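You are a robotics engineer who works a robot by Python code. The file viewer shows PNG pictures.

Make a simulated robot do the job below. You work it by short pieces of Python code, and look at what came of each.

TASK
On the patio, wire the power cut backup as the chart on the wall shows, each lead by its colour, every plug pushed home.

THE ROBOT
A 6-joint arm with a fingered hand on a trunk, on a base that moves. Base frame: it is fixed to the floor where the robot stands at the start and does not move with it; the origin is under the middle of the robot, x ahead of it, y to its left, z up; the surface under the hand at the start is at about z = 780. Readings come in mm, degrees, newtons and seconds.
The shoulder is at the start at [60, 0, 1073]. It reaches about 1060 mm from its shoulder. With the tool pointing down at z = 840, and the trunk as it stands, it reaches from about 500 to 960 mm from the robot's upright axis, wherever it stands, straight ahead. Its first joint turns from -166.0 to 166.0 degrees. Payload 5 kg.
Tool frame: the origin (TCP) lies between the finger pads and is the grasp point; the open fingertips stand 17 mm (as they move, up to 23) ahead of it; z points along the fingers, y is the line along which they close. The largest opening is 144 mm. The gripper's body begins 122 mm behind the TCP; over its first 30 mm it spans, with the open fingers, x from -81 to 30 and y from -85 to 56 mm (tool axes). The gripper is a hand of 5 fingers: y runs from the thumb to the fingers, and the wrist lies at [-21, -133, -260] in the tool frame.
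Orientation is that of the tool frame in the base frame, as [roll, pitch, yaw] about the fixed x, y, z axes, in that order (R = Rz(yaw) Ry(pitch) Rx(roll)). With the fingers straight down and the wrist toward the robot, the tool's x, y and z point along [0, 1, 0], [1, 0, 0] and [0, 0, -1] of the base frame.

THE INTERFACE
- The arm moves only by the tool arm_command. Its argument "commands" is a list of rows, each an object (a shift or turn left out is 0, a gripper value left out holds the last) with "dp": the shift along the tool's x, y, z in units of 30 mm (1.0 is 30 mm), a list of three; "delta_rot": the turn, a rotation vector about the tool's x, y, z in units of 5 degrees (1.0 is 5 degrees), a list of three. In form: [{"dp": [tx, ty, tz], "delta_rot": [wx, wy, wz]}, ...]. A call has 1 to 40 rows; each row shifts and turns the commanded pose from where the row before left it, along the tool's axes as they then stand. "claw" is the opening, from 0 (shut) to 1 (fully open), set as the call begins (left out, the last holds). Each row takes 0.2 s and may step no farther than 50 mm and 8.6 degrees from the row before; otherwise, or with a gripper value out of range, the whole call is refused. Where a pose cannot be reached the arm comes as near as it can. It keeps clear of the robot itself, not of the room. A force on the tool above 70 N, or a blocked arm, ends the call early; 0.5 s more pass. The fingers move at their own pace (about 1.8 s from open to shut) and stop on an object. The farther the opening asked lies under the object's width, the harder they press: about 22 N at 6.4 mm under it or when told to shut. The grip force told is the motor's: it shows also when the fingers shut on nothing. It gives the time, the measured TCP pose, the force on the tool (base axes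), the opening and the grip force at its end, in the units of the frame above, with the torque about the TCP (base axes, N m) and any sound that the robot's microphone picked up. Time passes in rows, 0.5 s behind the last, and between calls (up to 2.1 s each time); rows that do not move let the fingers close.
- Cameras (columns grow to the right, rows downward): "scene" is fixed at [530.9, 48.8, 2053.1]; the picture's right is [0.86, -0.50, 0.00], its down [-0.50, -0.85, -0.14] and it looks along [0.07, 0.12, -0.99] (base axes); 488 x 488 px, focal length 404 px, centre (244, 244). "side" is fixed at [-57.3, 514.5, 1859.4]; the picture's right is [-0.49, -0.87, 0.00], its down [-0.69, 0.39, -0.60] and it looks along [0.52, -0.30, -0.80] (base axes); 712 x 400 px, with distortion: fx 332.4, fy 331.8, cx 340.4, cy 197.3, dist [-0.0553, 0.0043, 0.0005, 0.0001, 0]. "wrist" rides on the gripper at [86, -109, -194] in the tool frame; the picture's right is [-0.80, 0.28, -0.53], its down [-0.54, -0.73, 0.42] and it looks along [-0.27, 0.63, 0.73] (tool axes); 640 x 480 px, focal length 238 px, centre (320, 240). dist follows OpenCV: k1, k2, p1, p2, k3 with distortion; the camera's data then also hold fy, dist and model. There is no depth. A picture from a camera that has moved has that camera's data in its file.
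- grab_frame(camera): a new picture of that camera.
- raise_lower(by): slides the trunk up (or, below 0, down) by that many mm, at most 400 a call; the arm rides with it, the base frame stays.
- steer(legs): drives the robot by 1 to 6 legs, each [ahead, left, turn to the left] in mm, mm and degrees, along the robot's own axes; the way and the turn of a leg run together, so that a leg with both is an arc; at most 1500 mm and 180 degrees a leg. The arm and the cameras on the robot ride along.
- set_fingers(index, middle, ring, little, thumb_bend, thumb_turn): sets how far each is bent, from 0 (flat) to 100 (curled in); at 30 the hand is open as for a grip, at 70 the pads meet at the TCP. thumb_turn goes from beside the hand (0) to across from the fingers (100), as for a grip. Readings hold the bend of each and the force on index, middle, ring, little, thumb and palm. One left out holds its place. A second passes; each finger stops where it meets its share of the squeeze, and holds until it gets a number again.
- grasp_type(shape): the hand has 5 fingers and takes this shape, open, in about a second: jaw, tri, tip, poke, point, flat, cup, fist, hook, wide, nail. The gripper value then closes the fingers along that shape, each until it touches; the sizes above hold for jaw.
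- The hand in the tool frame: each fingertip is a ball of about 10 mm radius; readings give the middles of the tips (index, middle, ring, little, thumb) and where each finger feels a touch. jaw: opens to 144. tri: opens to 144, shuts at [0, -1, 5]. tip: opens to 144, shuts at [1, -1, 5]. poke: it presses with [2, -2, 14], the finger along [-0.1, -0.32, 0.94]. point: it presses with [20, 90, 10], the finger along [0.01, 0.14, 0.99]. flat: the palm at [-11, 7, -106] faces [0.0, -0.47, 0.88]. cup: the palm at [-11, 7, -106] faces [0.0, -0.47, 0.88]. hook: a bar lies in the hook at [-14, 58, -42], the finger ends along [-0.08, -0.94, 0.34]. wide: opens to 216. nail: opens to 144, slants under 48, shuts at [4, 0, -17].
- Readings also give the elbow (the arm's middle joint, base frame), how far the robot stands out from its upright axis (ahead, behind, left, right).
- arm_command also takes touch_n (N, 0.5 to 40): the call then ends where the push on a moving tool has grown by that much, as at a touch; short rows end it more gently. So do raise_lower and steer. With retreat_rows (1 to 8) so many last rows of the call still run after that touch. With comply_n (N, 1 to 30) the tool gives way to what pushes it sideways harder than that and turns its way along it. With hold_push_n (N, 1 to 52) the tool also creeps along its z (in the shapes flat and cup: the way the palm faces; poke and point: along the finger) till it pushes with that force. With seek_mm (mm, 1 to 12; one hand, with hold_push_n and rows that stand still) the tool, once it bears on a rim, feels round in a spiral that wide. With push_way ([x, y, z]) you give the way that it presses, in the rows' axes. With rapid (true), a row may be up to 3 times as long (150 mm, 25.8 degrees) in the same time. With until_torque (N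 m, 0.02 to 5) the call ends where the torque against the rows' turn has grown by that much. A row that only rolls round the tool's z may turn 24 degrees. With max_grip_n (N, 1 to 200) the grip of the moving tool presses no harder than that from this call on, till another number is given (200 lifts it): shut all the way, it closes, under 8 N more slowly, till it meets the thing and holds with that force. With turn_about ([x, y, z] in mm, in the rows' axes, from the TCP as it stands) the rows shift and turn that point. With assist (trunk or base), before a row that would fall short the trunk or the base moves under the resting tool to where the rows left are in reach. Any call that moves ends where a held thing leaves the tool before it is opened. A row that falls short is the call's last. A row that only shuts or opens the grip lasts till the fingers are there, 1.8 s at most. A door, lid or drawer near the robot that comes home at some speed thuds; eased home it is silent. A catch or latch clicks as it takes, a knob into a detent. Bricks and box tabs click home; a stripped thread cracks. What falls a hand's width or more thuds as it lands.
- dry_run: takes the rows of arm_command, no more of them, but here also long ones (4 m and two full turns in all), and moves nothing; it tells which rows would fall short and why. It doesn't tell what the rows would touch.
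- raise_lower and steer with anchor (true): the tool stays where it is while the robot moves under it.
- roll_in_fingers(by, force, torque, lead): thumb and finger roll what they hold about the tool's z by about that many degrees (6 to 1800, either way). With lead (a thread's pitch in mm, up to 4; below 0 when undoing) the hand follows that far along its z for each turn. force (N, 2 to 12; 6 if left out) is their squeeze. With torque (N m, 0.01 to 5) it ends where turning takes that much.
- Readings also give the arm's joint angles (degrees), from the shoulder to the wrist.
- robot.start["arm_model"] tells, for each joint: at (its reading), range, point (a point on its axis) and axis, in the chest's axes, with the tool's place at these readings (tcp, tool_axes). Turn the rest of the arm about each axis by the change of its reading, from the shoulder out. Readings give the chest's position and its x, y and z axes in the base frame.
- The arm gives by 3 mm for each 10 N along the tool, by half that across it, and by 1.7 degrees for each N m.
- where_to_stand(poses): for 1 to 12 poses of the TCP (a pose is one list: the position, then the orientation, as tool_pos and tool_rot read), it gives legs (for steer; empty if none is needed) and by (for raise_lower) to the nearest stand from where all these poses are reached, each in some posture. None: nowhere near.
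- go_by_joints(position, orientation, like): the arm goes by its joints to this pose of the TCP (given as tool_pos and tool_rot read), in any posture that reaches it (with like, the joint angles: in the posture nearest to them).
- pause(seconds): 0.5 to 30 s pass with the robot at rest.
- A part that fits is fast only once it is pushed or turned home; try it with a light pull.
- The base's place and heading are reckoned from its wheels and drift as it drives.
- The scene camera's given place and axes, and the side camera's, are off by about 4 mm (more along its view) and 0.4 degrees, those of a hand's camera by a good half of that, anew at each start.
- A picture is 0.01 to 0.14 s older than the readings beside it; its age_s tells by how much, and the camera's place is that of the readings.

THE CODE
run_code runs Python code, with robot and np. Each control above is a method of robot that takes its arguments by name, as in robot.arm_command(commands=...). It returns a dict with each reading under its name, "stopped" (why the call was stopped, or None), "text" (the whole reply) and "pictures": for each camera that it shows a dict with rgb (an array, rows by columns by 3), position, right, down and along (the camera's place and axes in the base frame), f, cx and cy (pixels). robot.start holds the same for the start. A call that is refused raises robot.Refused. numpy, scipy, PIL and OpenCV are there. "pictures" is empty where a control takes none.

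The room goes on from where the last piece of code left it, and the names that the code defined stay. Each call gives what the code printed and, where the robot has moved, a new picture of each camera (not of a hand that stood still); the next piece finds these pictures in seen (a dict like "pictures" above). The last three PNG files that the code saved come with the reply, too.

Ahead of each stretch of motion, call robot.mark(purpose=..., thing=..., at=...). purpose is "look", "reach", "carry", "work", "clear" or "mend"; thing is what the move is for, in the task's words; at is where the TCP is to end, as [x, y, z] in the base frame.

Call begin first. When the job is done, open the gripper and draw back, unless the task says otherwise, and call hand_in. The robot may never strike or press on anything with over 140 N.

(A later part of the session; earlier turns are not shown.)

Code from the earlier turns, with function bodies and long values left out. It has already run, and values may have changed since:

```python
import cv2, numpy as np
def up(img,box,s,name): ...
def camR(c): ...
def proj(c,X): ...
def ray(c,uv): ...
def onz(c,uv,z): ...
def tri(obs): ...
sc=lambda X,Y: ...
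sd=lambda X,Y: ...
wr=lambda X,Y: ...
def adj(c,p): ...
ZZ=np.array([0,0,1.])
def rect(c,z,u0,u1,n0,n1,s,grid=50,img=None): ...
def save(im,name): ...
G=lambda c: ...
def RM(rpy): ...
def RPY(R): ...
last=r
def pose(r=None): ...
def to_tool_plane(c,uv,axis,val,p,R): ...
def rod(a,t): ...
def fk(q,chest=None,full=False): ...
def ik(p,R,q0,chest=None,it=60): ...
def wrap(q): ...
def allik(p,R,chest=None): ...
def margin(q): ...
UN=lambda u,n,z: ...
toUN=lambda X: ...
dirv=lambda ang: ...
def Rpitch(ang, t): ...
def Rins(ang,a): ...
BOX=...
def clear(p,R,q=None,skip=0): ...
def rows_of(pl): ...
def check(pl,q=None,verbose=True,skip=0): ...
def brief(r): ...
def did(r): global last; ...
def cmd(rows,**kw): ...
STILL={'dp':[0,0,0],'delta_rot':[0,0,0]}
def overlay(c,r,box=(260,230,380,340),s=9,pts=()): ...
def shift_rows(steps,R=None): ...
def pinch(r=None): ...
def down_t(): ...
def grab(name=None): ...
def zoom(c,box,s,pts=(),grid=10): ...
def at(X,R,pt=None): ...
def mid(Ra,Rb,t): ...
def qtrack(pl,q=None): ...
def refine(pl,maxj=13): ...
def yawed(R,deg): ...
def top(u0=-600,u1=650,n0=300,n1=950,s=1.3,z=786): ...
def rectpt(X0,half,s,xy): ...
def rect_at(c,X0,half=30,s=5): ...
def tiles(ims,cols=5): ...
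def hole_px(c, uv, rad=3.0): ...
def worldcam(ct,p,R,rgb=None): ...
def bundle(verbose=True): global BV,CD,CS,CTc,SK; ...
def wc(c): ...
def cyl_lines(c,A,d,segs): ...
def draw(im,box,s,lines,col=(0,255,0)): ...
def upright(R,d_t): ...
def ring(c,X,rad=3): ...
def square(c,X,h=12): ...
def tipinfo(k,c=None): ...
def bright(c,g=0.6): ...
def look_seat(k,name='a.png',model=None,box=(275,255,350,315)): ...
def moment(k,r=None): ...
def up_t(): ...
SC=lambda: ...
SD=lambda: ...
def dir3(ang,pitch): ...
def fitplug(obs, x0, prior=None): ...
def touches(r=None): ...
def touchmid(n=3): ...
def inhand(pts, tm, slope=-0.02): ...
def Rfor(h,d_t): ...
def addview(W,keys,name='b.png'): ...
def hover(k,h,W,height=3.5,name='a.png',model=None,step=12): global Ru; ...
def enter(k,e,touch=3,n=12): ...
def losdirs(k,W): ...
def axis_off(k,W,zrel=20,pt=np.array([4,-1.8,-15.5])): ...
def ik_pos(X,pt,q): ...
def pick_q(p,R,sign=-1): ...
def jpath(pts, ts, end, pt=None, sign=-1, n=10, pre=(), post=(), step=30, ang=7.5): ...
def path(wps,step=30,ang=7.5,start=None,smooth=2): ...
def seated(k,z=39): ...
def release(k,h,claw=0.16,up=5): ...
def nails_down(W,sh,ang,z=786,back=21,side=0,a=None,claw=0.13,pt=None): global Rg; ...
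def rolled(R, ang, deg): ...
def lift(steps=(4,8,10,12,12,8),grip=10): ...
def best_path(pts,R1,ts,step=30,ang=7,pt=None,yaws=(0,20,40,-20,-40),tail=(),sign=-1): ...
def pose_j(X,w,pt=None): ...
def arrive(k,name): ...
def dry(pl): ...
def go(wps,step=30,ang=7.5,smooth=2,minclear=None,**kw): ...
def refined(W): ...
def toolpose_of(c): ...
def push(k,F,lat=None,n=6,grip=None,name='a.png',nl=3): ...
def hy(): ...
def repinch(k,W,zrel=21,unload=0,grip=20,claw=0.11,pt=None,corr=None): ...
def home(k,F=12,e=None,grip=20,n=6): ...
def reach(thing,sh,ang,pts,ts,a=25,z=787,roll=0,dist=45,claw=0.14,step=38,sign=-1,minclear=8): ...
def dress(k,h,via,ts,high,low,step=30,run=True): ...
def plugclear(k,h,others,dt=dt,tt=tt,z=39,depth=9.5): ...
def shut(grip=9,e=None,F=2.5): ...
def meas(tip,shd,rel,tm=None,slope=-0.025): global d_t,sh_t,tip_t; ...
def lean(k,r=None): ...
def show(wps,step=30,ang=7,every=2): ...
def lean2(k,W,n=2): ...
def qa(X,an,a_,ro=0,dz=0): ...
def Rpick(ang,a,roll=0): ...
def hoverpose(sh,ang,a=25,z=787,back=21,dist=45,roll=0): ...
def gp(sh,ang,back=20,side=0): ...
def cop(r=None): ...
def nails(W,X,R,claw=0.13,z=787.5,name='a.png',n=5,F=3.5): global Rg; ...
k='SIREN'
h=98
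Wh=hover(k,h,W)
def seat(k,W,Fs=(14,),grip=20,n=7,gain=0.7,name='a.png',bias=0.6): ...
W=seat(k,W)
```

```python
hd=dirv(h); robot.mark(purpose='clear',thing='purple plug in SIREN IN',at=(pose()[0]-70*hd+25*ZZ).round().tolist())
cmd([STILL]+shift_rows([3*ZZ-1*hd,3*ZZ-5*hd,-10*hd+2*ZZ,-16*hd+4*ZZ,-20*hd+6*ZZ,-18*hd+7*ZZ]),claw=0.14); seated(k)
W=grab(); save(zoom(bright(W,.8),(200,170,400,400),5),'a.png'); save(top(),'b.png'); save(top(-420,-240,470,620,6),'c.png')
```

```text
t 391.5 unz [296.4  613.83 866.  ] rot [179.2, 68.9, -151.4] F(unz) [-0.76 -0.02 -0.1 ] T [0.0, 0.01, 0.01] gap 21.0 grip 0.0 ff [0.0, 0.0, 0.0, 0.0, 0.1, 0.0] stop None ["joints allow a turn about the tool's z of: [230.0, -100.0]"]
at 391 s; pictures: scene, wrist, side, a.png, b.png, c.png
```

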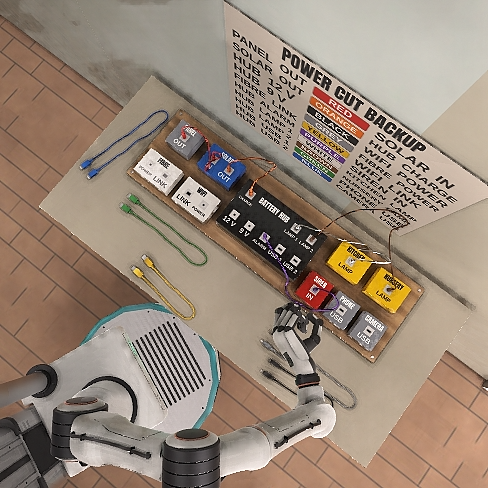

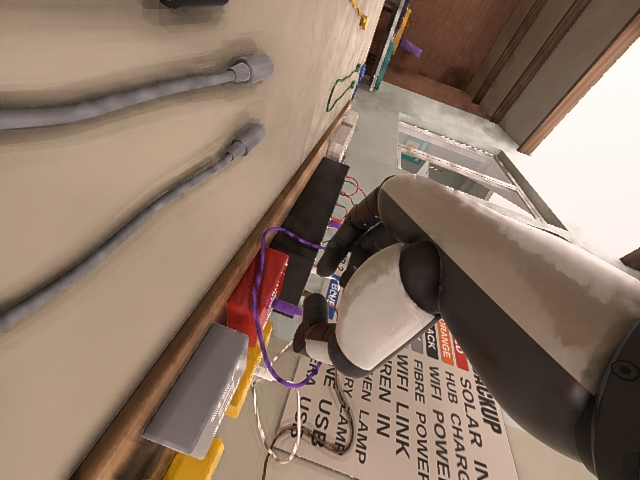

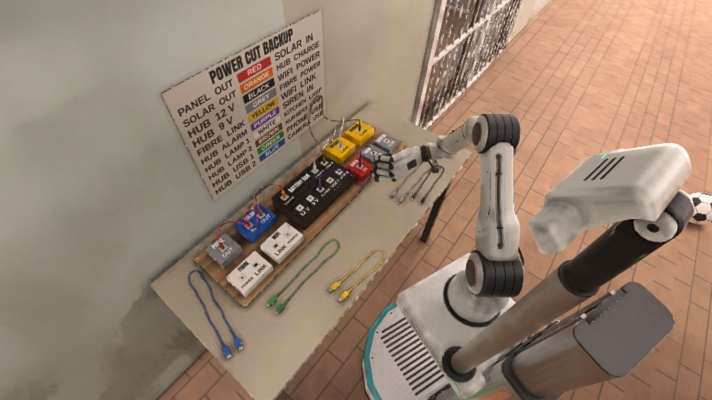

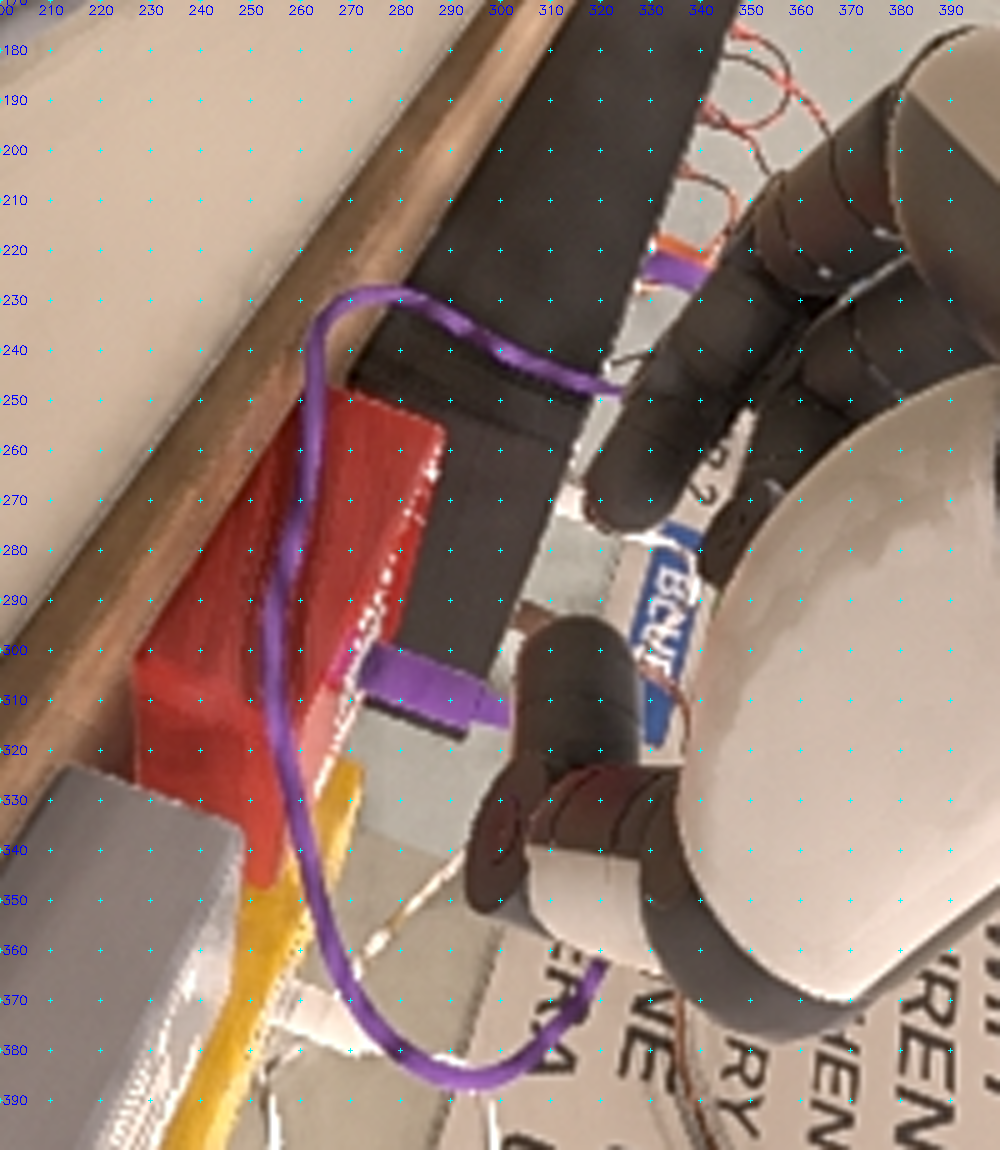

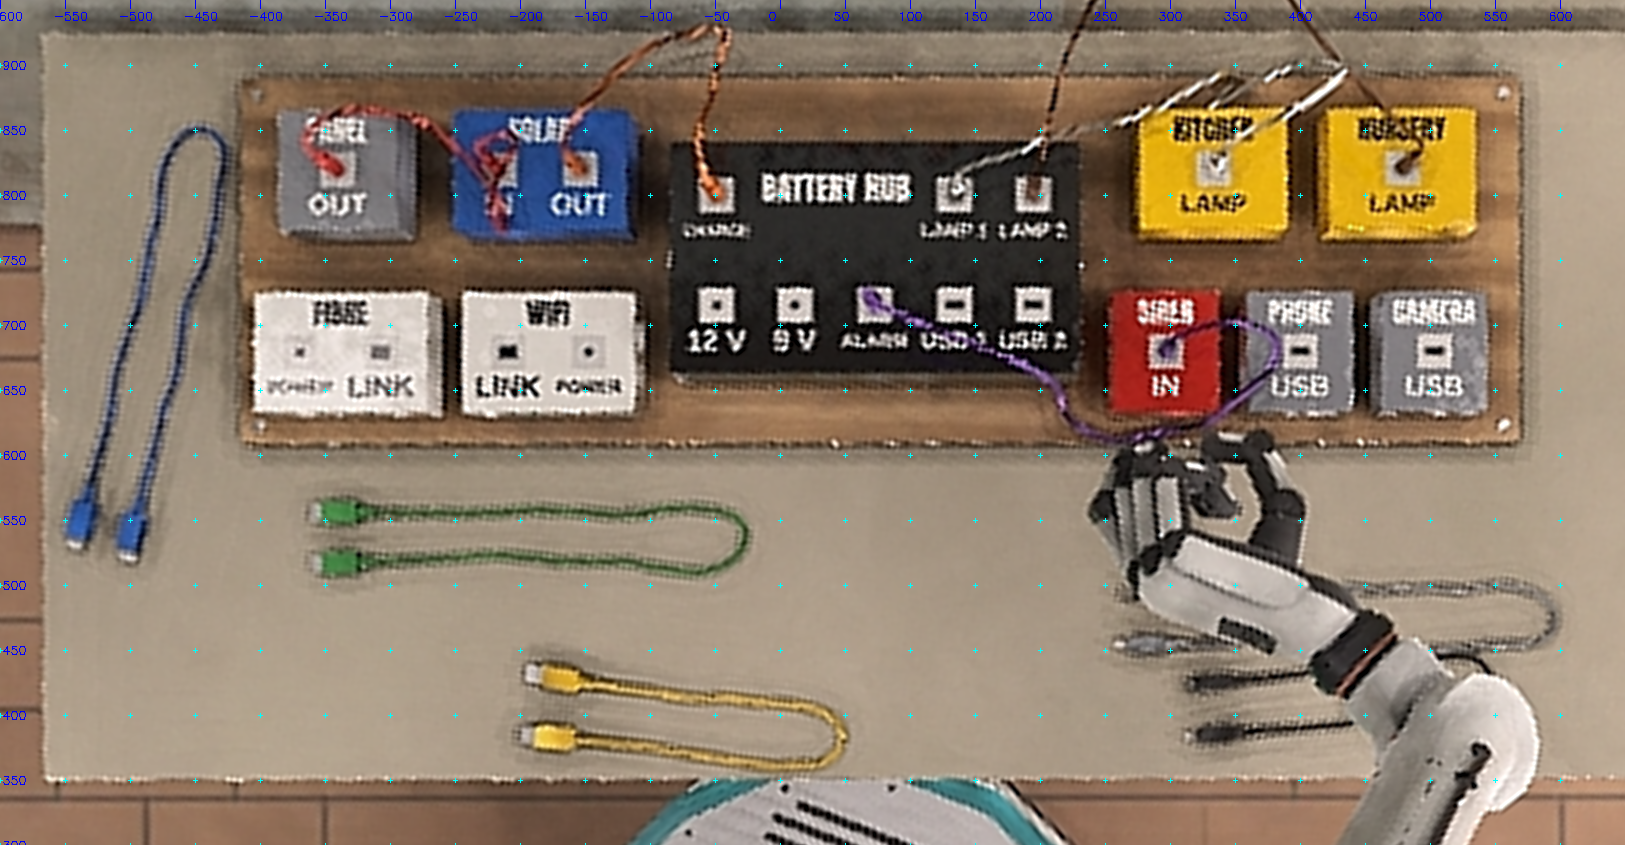

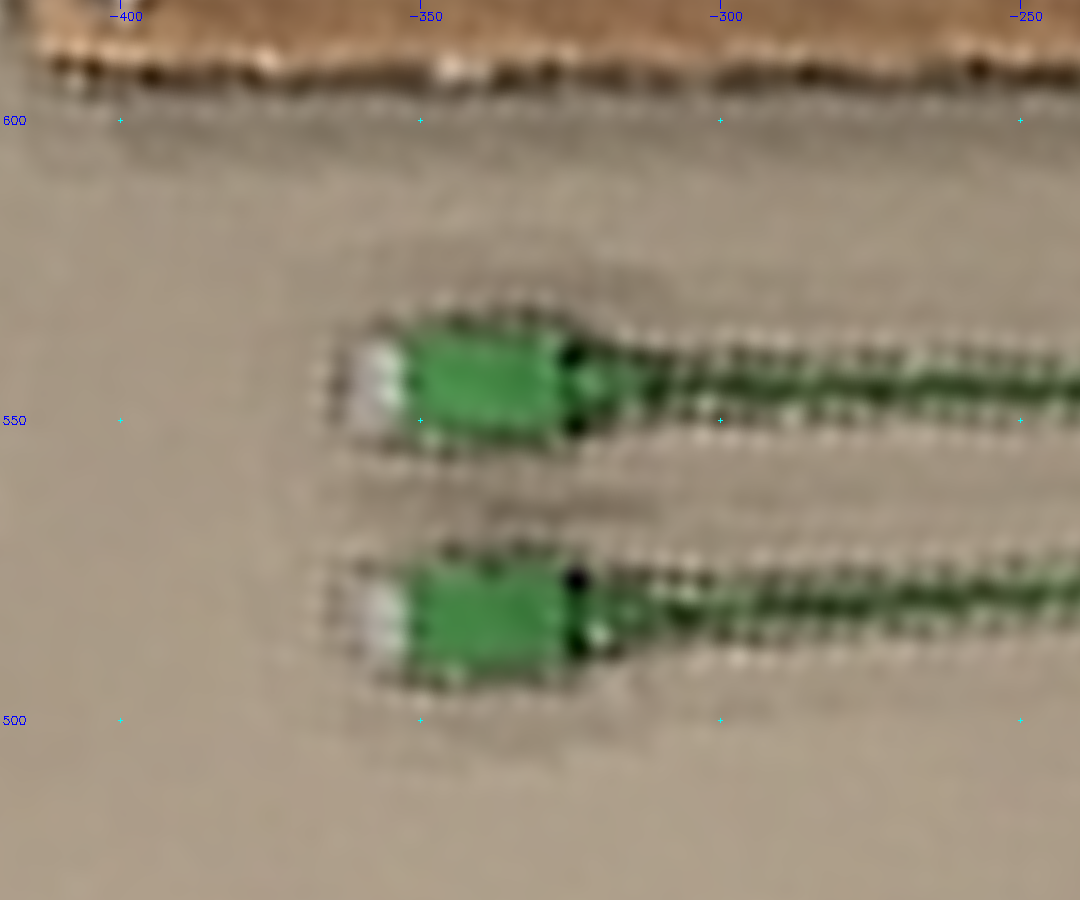

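```python
save(top(-130,280,620,860,3.5,z=857),'a.png'); save(top(-420,-60,600,880,3.5,z=828),'b.png')
BOX[2]=(-73,225,650,822,858)
dt=np.array([np.cos(np.radians(23)),-0.02,np.sin(np.radians(23))]); tt=np.array([1.5,-1,-10])+29*dt
for h_ in (0,20,40,60,70,80,90,100,110,120,130): print('WPOW',h_,plugclear('WPOW',h_,['WLINK'],dt,tt))
for h_ in (85,90): print('WLINK',h_,plugclear('WLINK',h_,['WPOW','FLINK'],dt,tt)); print('FLINK',h_,plugclear('FLINK',h_,['FPOW','WLINK'],dt,tt))
for h_ in (50,60,70): print('FPOW',h_,plugclear('FPOW',h_,['FLINK'],dt,tt)); print('9V',h_,plugclear('9V',h_,['ALARM','12V'],dt,tt));print('12V',h_,plugclear('12V',h_,['9V','WPOW'],dt,tt))
```

```text
WPOW 0 ([('WLINK', 16, 4)], ([-60.0, 55.0, 83.0, 128.0, -91.0, -91.0], 36), (9.2, 1))
WPOW 20 ([('WLINK', 6, 3)], ([-60.0, 45.0, 103.0, 102.0, -75.0, -86.0], 44), (9.2, 1))
WPOW 40 ([('WLINK', -4, 3)], ([-55.0, 38.0, 119.0, 70.0, -67.0, -75.0], 28), (9.2, 1))
WPOW 60 ([('WLINK', -6, 2)], ([-45.0, 34.0, 128.0, 34.0, -65.0, -62.0], 19), (9.2, 1))
WPOW 70 ([('WLINK', -6, 9)], ([-39.0, 33.0, 130.0, 15.0, -66.0, -56.0], 17), (9.2, 1))
WPOW 80 ([('WLINK', -5, 9)], ([-32.0, 34.0, 130.0, -4.0, -67.0, -50.0], 17), (6.6, 5))
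WPOW 90 ([('WLINK', 1, 9)], ([-25.0, 35.0, 127.0, -22.0, -69.0, -44.0], 20), (3.3, 5))
WPOW 100 ([('WLINK', 10, 9)], ([-20.0, 37.0, 123.0, -39.0, -71.0, -37.0], 24), (1.4, 5))
WPOW 110 ([('WLINK', 19, 9)], ([-16.0, 39.0, 117.0, -53.0, -75.0, -29.0], 30), (-0.3, 6))
WPOW 120 ([('WLINK', 27, 9)], ([-14.0, 43.0, 109.0, -64.0, -81.0, -22.0], 38), (-9.8, 6))
WPOW 130 ([('WLINK', 36, 9)], ([-13.0, 47.0, 100.0, -72.0, -89.0, -14.0], 47), (-12.1, 6))
WLINK 85 ([('WPOW', 4, 5), ('FLINK', 27, 9)], ([-37.0, 35.0, 127.0, -5.0, -65.0, -50.0], 20), (9.1, 1))
FLINK 85 ([('FPOW', -3, 9), ('WLINK', 32, 5)], ([-49.0, 37.0, 121.0, 7.0, -60.0, -55.0], 26), (9.5, 1))
WLINK 90 ([('WPOW', 0, 5), ('FLINK', 30, 9)], ([-34.0, 35.0, 126.0, -14.0, -66.0, -47.0], 21), (9.1, 1))
FLINK 90 ([('FPOW', 1, 9), ('WLINK', 29, 5)], ([-46.0, 37.0, 121.0, -2.0, -60.0, -51.0], 26), (9.5, 1))
FPOW 50 ([('FLINK', 34, 5)], ([-71.0, 48.0, 98.0, 81.0, -63.0, -90.0], 49), (9.5, 1))
9V 50 ([('ALARM', 34, 5), ('12V', -7, 2)], ([-28.0, 30.0, 129.0, 24.0, -60.0, -62.0], 18), (9.0, 1))
12V 50 ([('9V', 33, 5), ('WPOW', 19, 3)], ([-36.0, 30.0, 127.0, 34.0, -60.0, -66.0], 20), (9.0, 1))
FPOW 60 ([('FLINK', 26, 5)], ([-68.0, 44.0, 106.0, 63.0, -58.0, -82.0], 41), (9.5, 1))
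9V 60 ([('ALARM', 25, 5), ('12V', -9, 2)], ([-21.0, 29.0, 130.0, 5.0, -61.0, -54.0], 17), (9.0, 1))
12V 60 ([('9V', 24, 5), ('WPOW', 19, 3)], ([-30.0, 29.0, 129.0, 14.0, -60.0, -58.0], 18), (9.0, 1))
FPOW 70 ([('FLINK', 17, 5)], ([-63.0, 42.0, 111.0, 44.0, -56.0, -73.0], 36), (9.5, 1))
9V 70 ([('ALARM', 16, 5), ('12V', -7, 9)], ([-15.0, 30.0, 129.0, -15.0, -63.0, -46.0], 18), (9.0, 1))
12V 70 ([('9V', 16, 5), ('WPOW', 25, 3)], ([-23.0, 30.0, 129.0, -5.0, -61.0, -50.0], 18), (9.0, 1))
at 391 s; pictures: a.png, b.png
```

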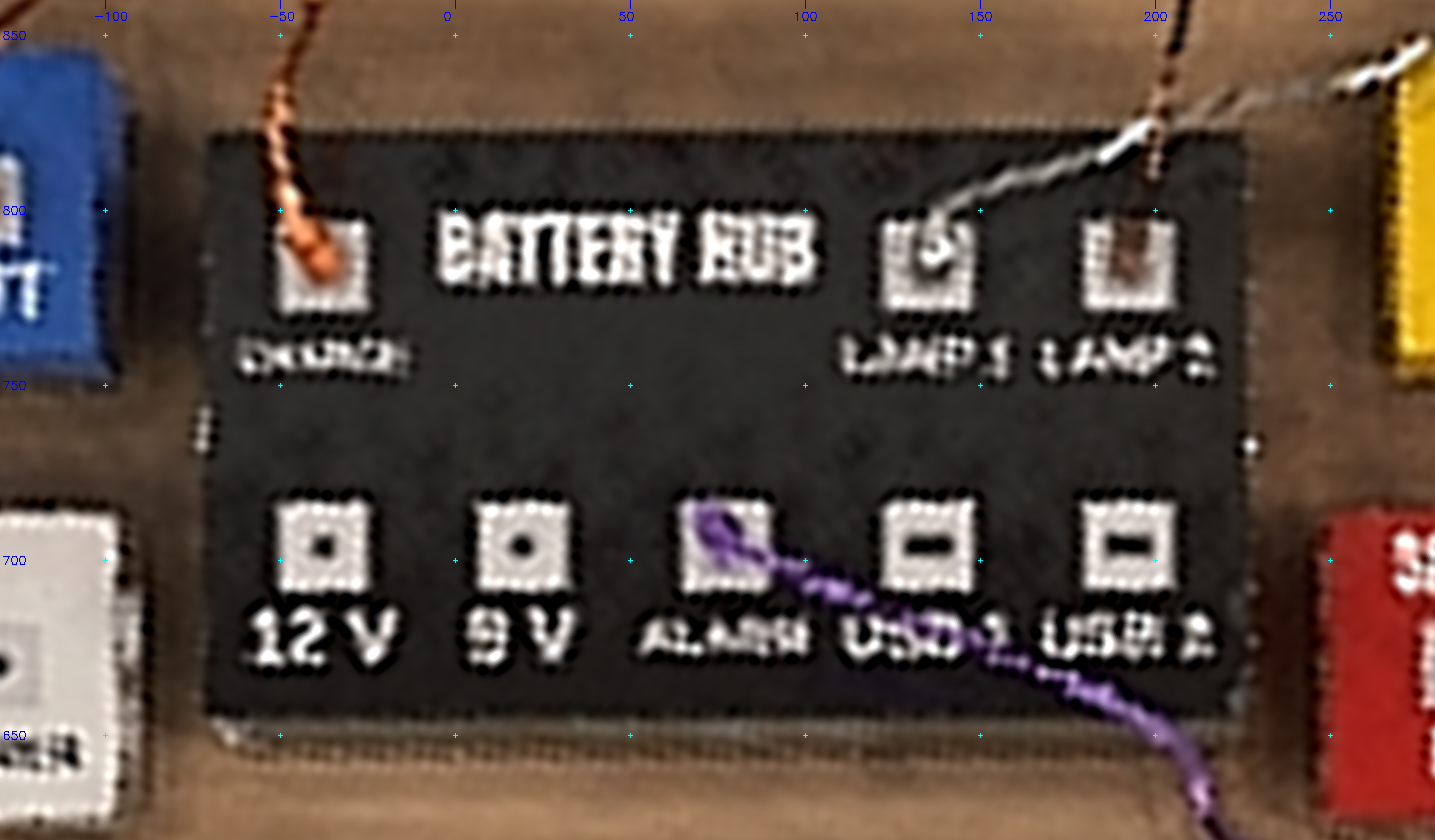

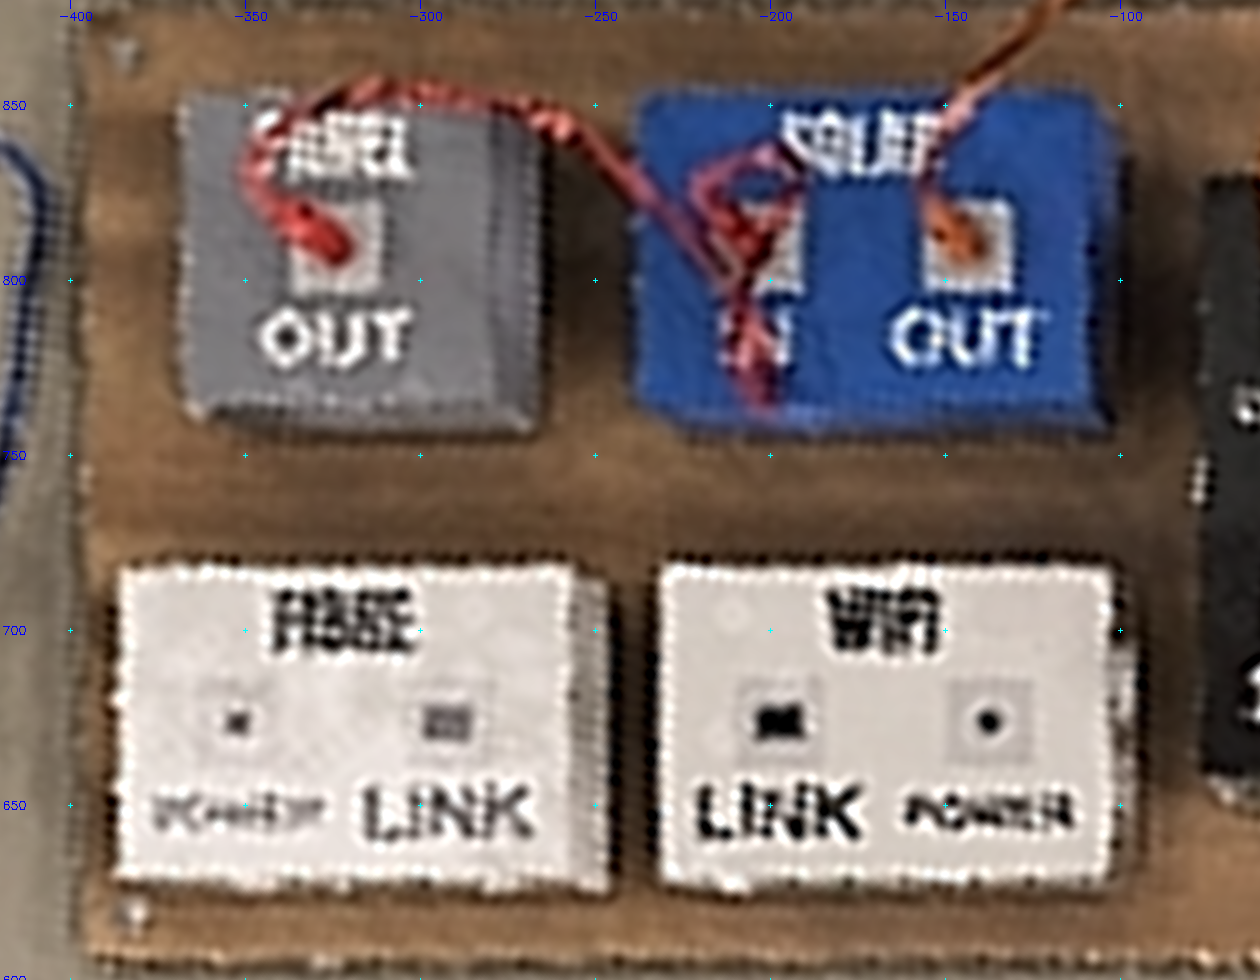

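```python
BOX[2]=(-71,227,653,823,858)
LEAD='green'; sh=(-352,516); ang=180
W=reach('green lead plug',sh,ang,[UN(240,590,945),UN(0,615,975),UN(-250,560,915)],[0.1,0.42,0.85],a=22,roll=3,claw=0.16,z=785)
```

```text
rows 22 ik True margin 1 jump 8 |j6|min 22 clear (37.0, 1) end [-61.  19. 133.  38. -22.  17.]
t 397.0 unz [-332.12  493.29  819.8 ] rot [176.5, -21.8, 113.0] F(unz) [-1.56  0.4   0.2 ] T [-0.03, 0.04, 0.01] gap 23.2 grip 0.1 ff [0.0, 0.0, 0.1, 0.0, 0.0, 0.0] stop None ["joints allow a turn about the tool's z of: [0.0, -250.0]"]
at 397 s; pictures: scene, wrist, side, a.png
```

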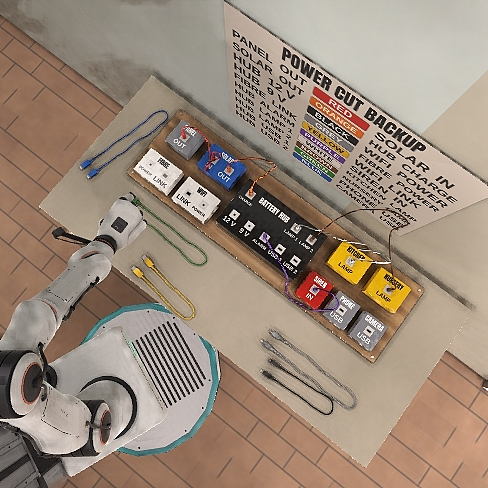

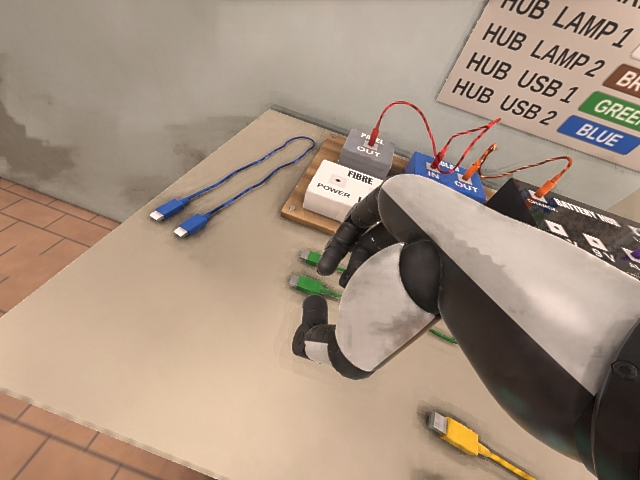

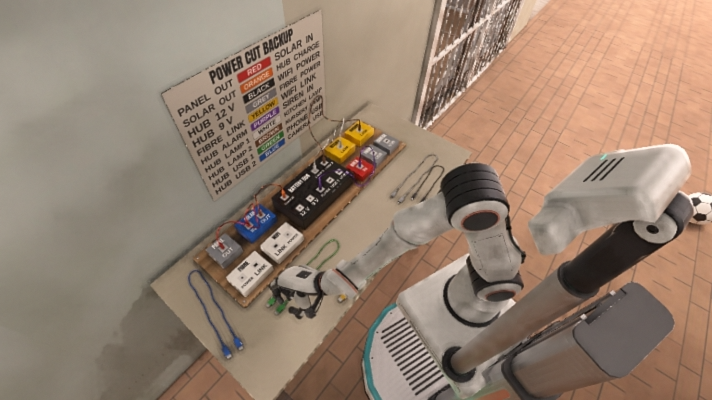

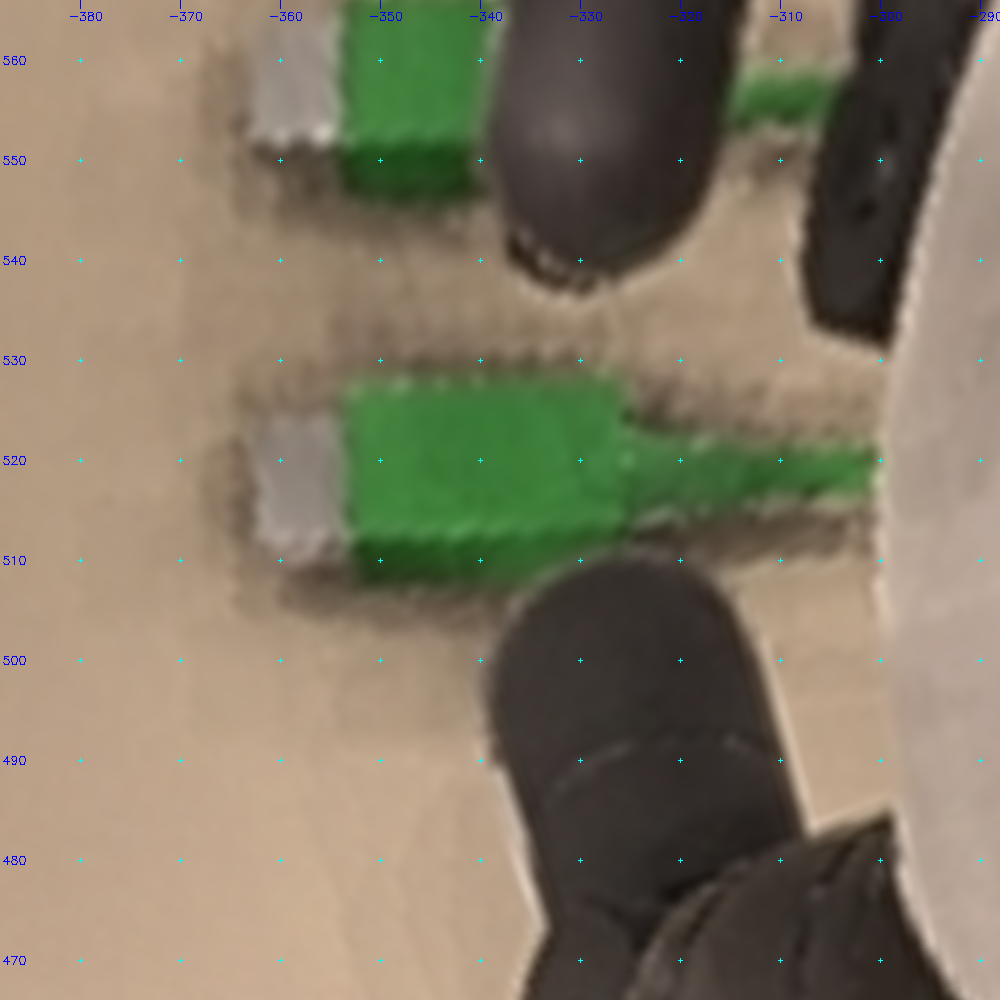

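```python
USB=dict(L=27,W=15.5,T=9,l=9.5,w=12,t=4.5)
def box_lines(c,A,Rp,D,relief=True):
    # Rp columns: axis (to the tip), width, thickness
    out=[]; cp=c['position']
    for s0,s1,w,t in ((-D['L'],0,D['W'],D['T']),(0,D['l'],D['w'],D['t'])):
        P=lambda s,a,b: A+Rp@np.array([s,a*w/2,b*t/2])
        faces=[([(s1,1,1),(s1,1,-1),(s1,-1,-1),(s1,-1,1)],Rp[:,0]),([(s0,1,1),(s0,1,-1),(s0,-1,-1),(s0,-1,1)],-Rp[:,0])]
        for sg in (1,-1):
            faces+=[([(s0,sg,1),(s1,sg,1),(s1,sg,-1),(s0,sg,-1)],sg*Rp[:,1]),([(s0,1,sg),(s1,1,sg),(s1,-1,sg),(s0,-1,sg)],sg*Rp[:,2])]
        for f,nv in faces:
            Q=[P(*v) for v in f]
            if (cp-Q[0])@nv>0: out.append(proj(c,Q+[Q[0]]))
    if relief: out+=cyl_lines(c,A,Rp[:,0],[(-D['L']-12,-D['L'],3,3.8)])
    return out
def flat(ang): d=dirv(ang); return np.c_[d,np.cross(ZZ,d),ZZ]
c=wc(W); box=(280,255,350,305); im=zoom(bright(W,.8),box,15); im0=im.copy()
draw(im,box,15,box_lines(c,UN(-352.9,517.6,784.5),flat(181),USB),(255,0,255)); save(np.vstack([im0,im]),'a.png')
```

```text
at 397 s; pictures: a.png
```

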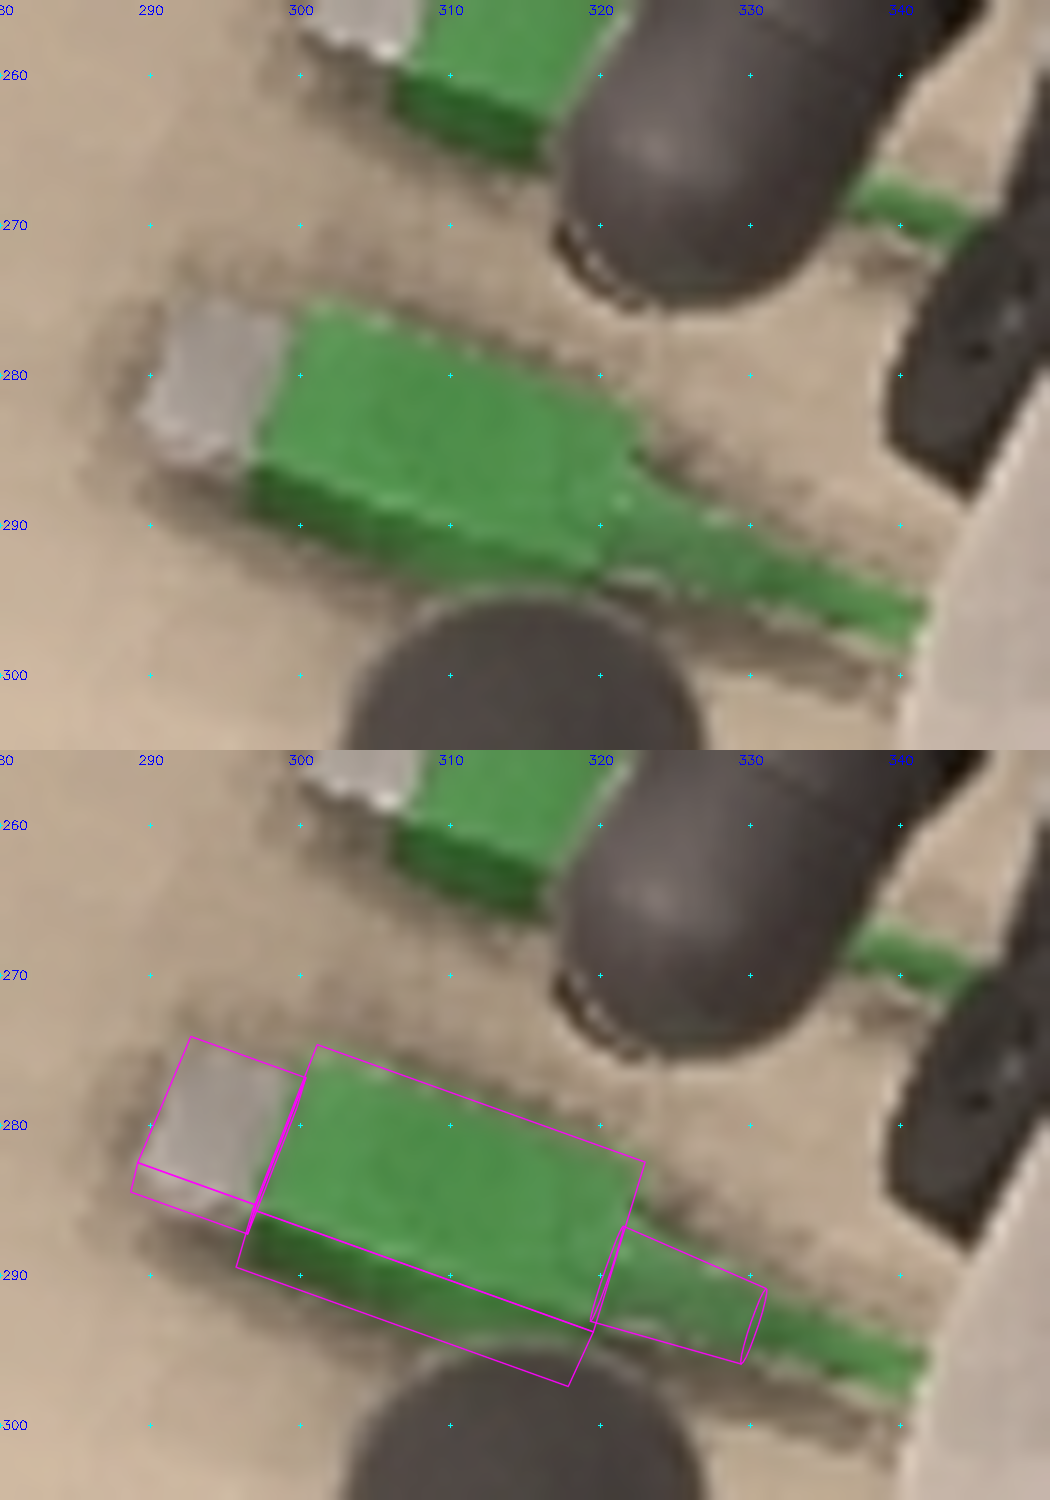

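```python
import inspect
print(last['tool_pos'],last['tool_rot'],toUN(np.array(last['tool_pos'])))
```

```text
[335.8, 490.8, 819.8] [176.5, -21.8, 113.0] [-332.12  493.29  819.8 ]
at 397 s; pictures: none, as the robot has not moved
```

```python
W=grab(); c=wc(W)
save(rect(c,787,-400,-290,470,580,9,grid=10),'a.png'); save(top(),'b.png'); save(W['rgb'],'c.png')
print(last['joint angles'],last['opening'] if 'opening' in last else list(last.keys()))
```

```text
[-60.8, 19.8, 0.0, 133.6, 36.2, -23.4, 19.0] ['stopped', 'text', 't', 'tool_pos', 'tool_rot', 'force', 'ft_torque', 'finger_gap', 'grasp_force', 'shape', 'bend', 'finger forces', 'fingertips', 'joint angles', 'elbow', "joints allow a turn about the tool's z of", 'trunk travel left (down, up)', 'robot x, y, heading', 'stands out', 'chest position', 'chest axes', 'pictures']
at 397 s; pictures: a.png, b.png, c.png
```

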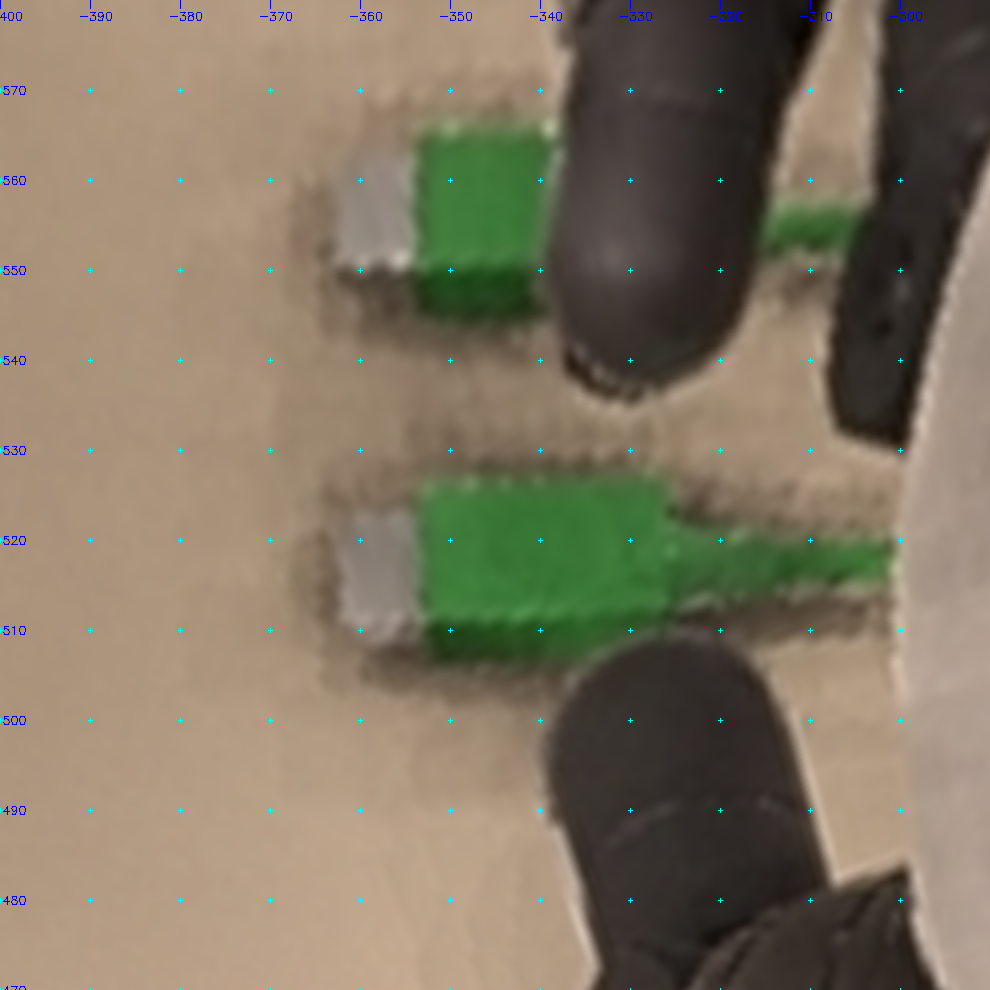

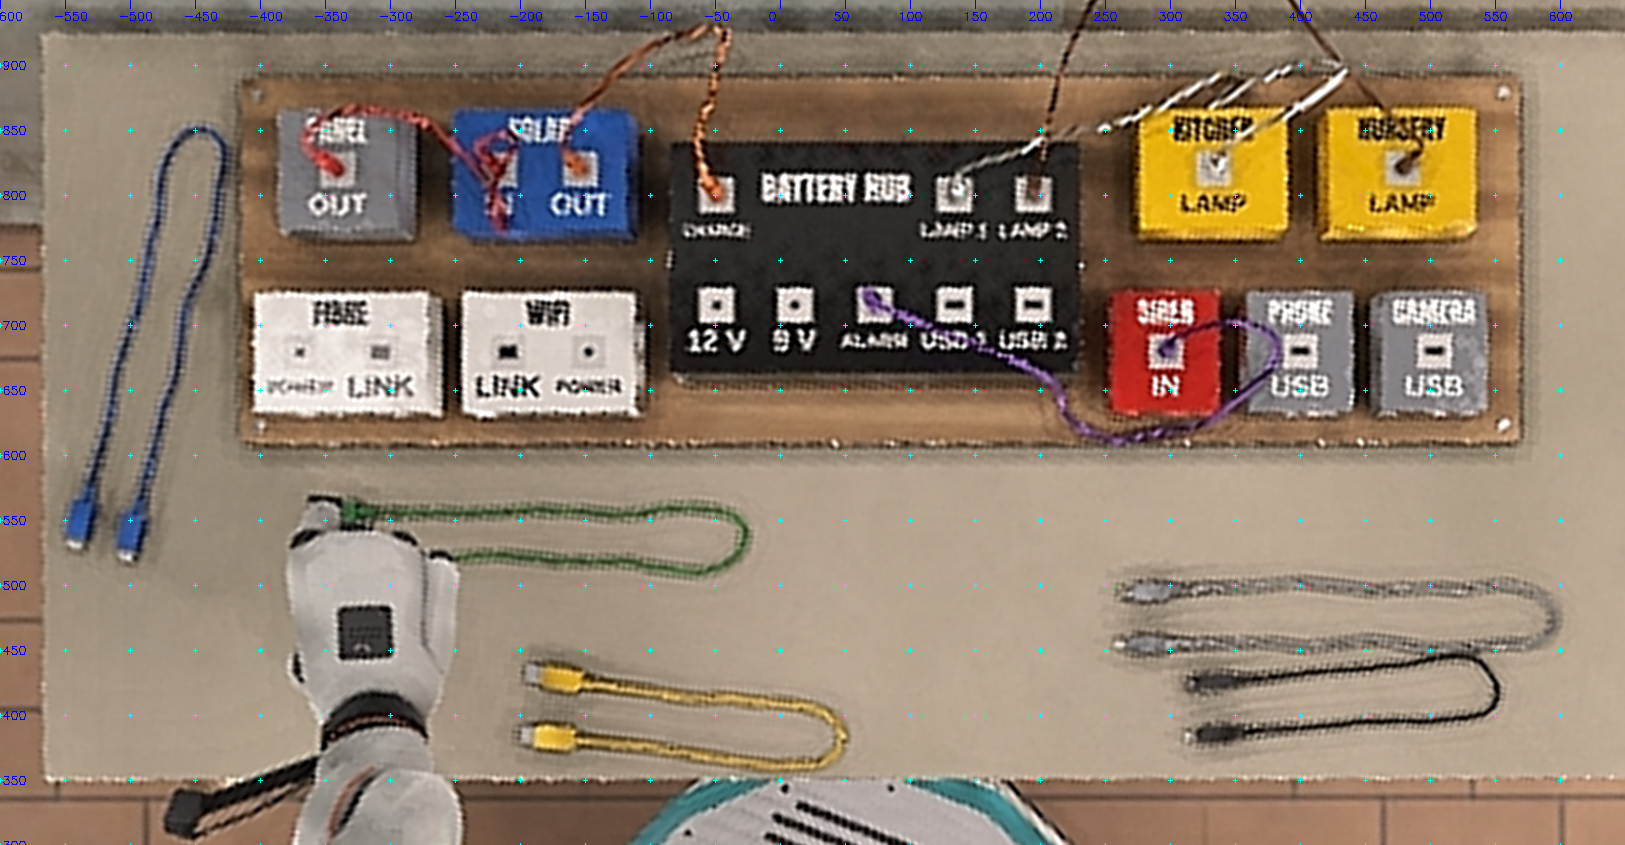

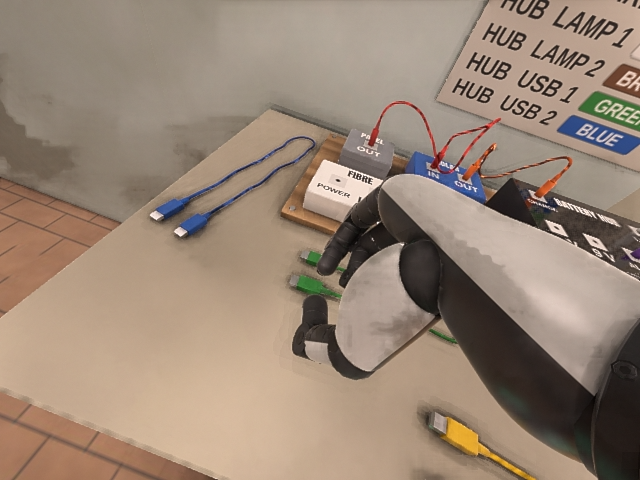

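```python
robot.mark(purpose='reach',thing='green lead, first plug',at=UN(-333,516,780).round().tolist())
W=nails(W,gp((-352.9,517.6),181,19,-1.3),Rpick(181,22,3.5),claw=0.16)
print(last['text'][:900])
```

```text
rows 6 ik True margin 13 jump 2 |j6|min 23 clear (5.2, 1) end [-59.  28. 129.  27. -27.  28.]
t 398.6 unz [-338.11  518.05  779.9 ] rot [176.2, -22.1, 114.3] F(unz) [ 0.89 -0.46  0.1 ] T [0.0, -0.04, 0.02] gap 23.1 grip 0.0 ff [0.3, 0.0, 0.1, 0.0, 0.1, 0.0] stop None ['touch: [[0.1, 30.7, -9.0], -, -, -, -]', "joints allow a turn about the tool's z of: [10.0, -250.0]"]
t 399.9 unz [-337.79  518.57  778.6 ] rot [176.0, -22.1, 114.3] F(unz) [ 0.24 -0.74  2.8 ] T [0.03, -0.09, -0.01] gap 23.8 grip 0.1 ff [2.4, 0.0, 0.0, 0.0, 0.1, 0.0] stop None ['mean force: [-0.21, -0.01, 3.06]', 'touch: [[-1.2, 31.7, -10.3], -, -, -, -]', "joints allow a turn about the tool's z of: [10.0, -250.0]"]
pin [-335.27  516.88  786.5 ] cop (array([-3., 34.,  1.]), array([-336.,  552.,  779.]))
t: 399.9
tool_pos: [357.2, 505.4, 778.6]
tool_rot: [176.0, -22.1, 114.3]
force: [-0.6, -0.5, 2.8]
mean force: [-0.21, -0.01, 3.06]
ft_torque: [0.03, -0.09, -0.01]
finger_gap: 23.8
grasp_force: 0.1
shape: nail
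bend: [72.0, 93.0, 95.0, 96.0, 48.0, 100.0]
finger forces: [2.4, 0.0, 0.0, 0.0, 0.1, 0.0]
fingertips: [[2.5, 21.9, -16.3], [-13.4, -6.0, -67.0], [-35.9, -10.4, -79.1], [-51.6, -12.5, -87.2], [3.3, -22.4, -18.4]]
touch: [[-1.2, 31.7, -10.3], -, -, -, -]
joint angles: [-58.7, 28.6, 0.0, 128.9, 26.8, -27.6, 28.2]
elbow: [168.5, 173.2, 1364.3]
joints allow a turn about the tool's z of: [10.0, -250.0]
trunk travel left (down, up): [-482.0, 108.0]
robot x, y, heading: [-2.1, 0.7, 0.2]
stands out: [439.0, 319.0, 532.0, 319.0]
chest position: [0.1, 1.0, 1074.7]
chest axes: [[1.0, 0.0, -0.0001], [0.0, 1.0, -0.0008], [0.0001, 0.0008, 1.0]]
at 400 s; pictures: scene, wrist, side, a.png
```

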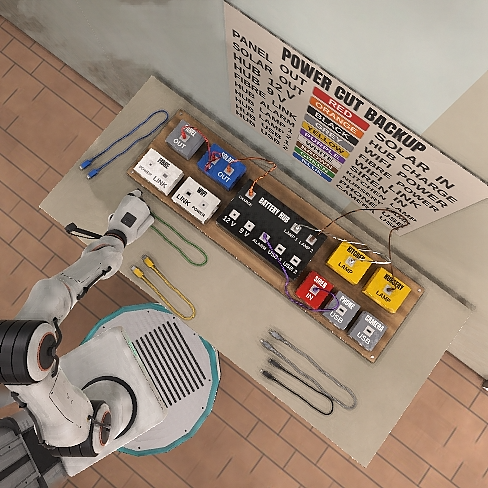

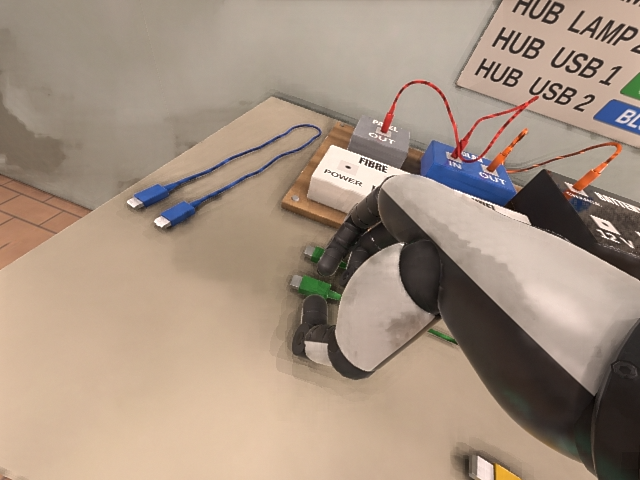

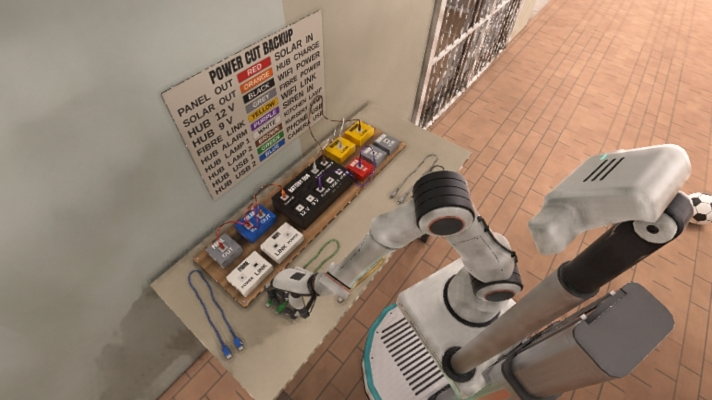

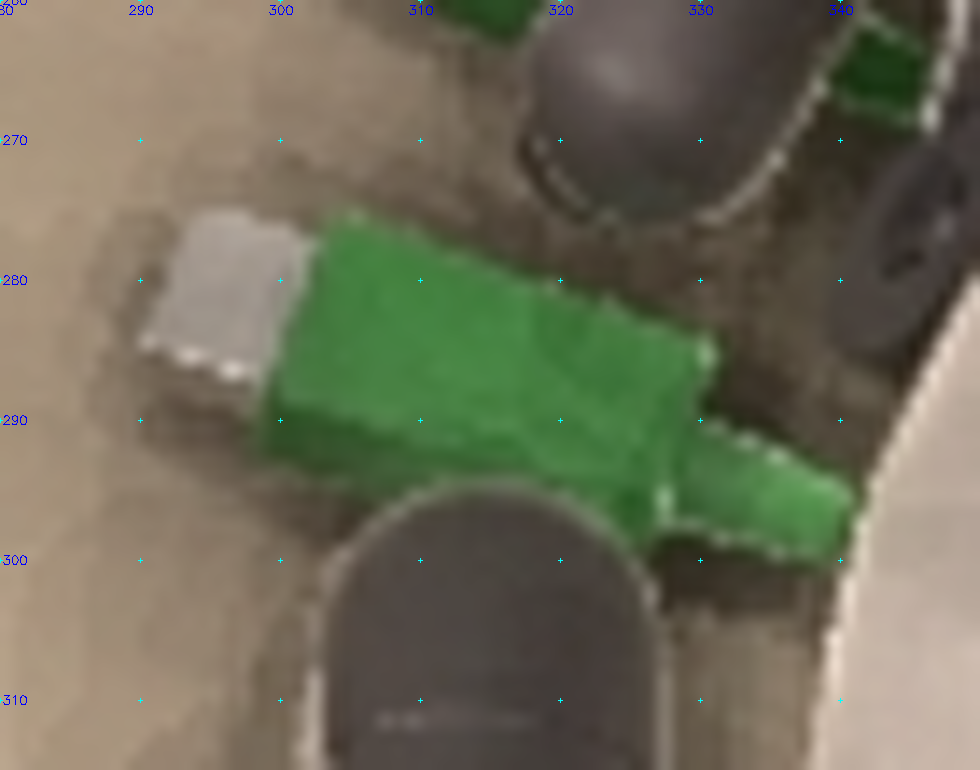

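```python
W=shut(9,F=3)
```

```text
t 402.4 unz [-338.35  519.87  777.4 ] rot [176.2, -22.0, 114.3] F(unz) [-0.54  0.54  3.1 ] T [-0.03, 0.0, -0.01] gap 9.8 grip 8.6 ff [9.0, 0.0, 0.1, 0.0, 7.9, 0.1] stop None ['mean force: [0.4, 0.39, 3.33]', 'touch: [[0.5, 7.3, -9.4], -, -, -, [-1.9, -9.0, -8.9]]', "joints allow a turn about the tool's z of: [10.0, -250.0]"]
pin [-335.51  517.93  785.54]
at 402 s; pictures: scene, wrist, side, b.png
```

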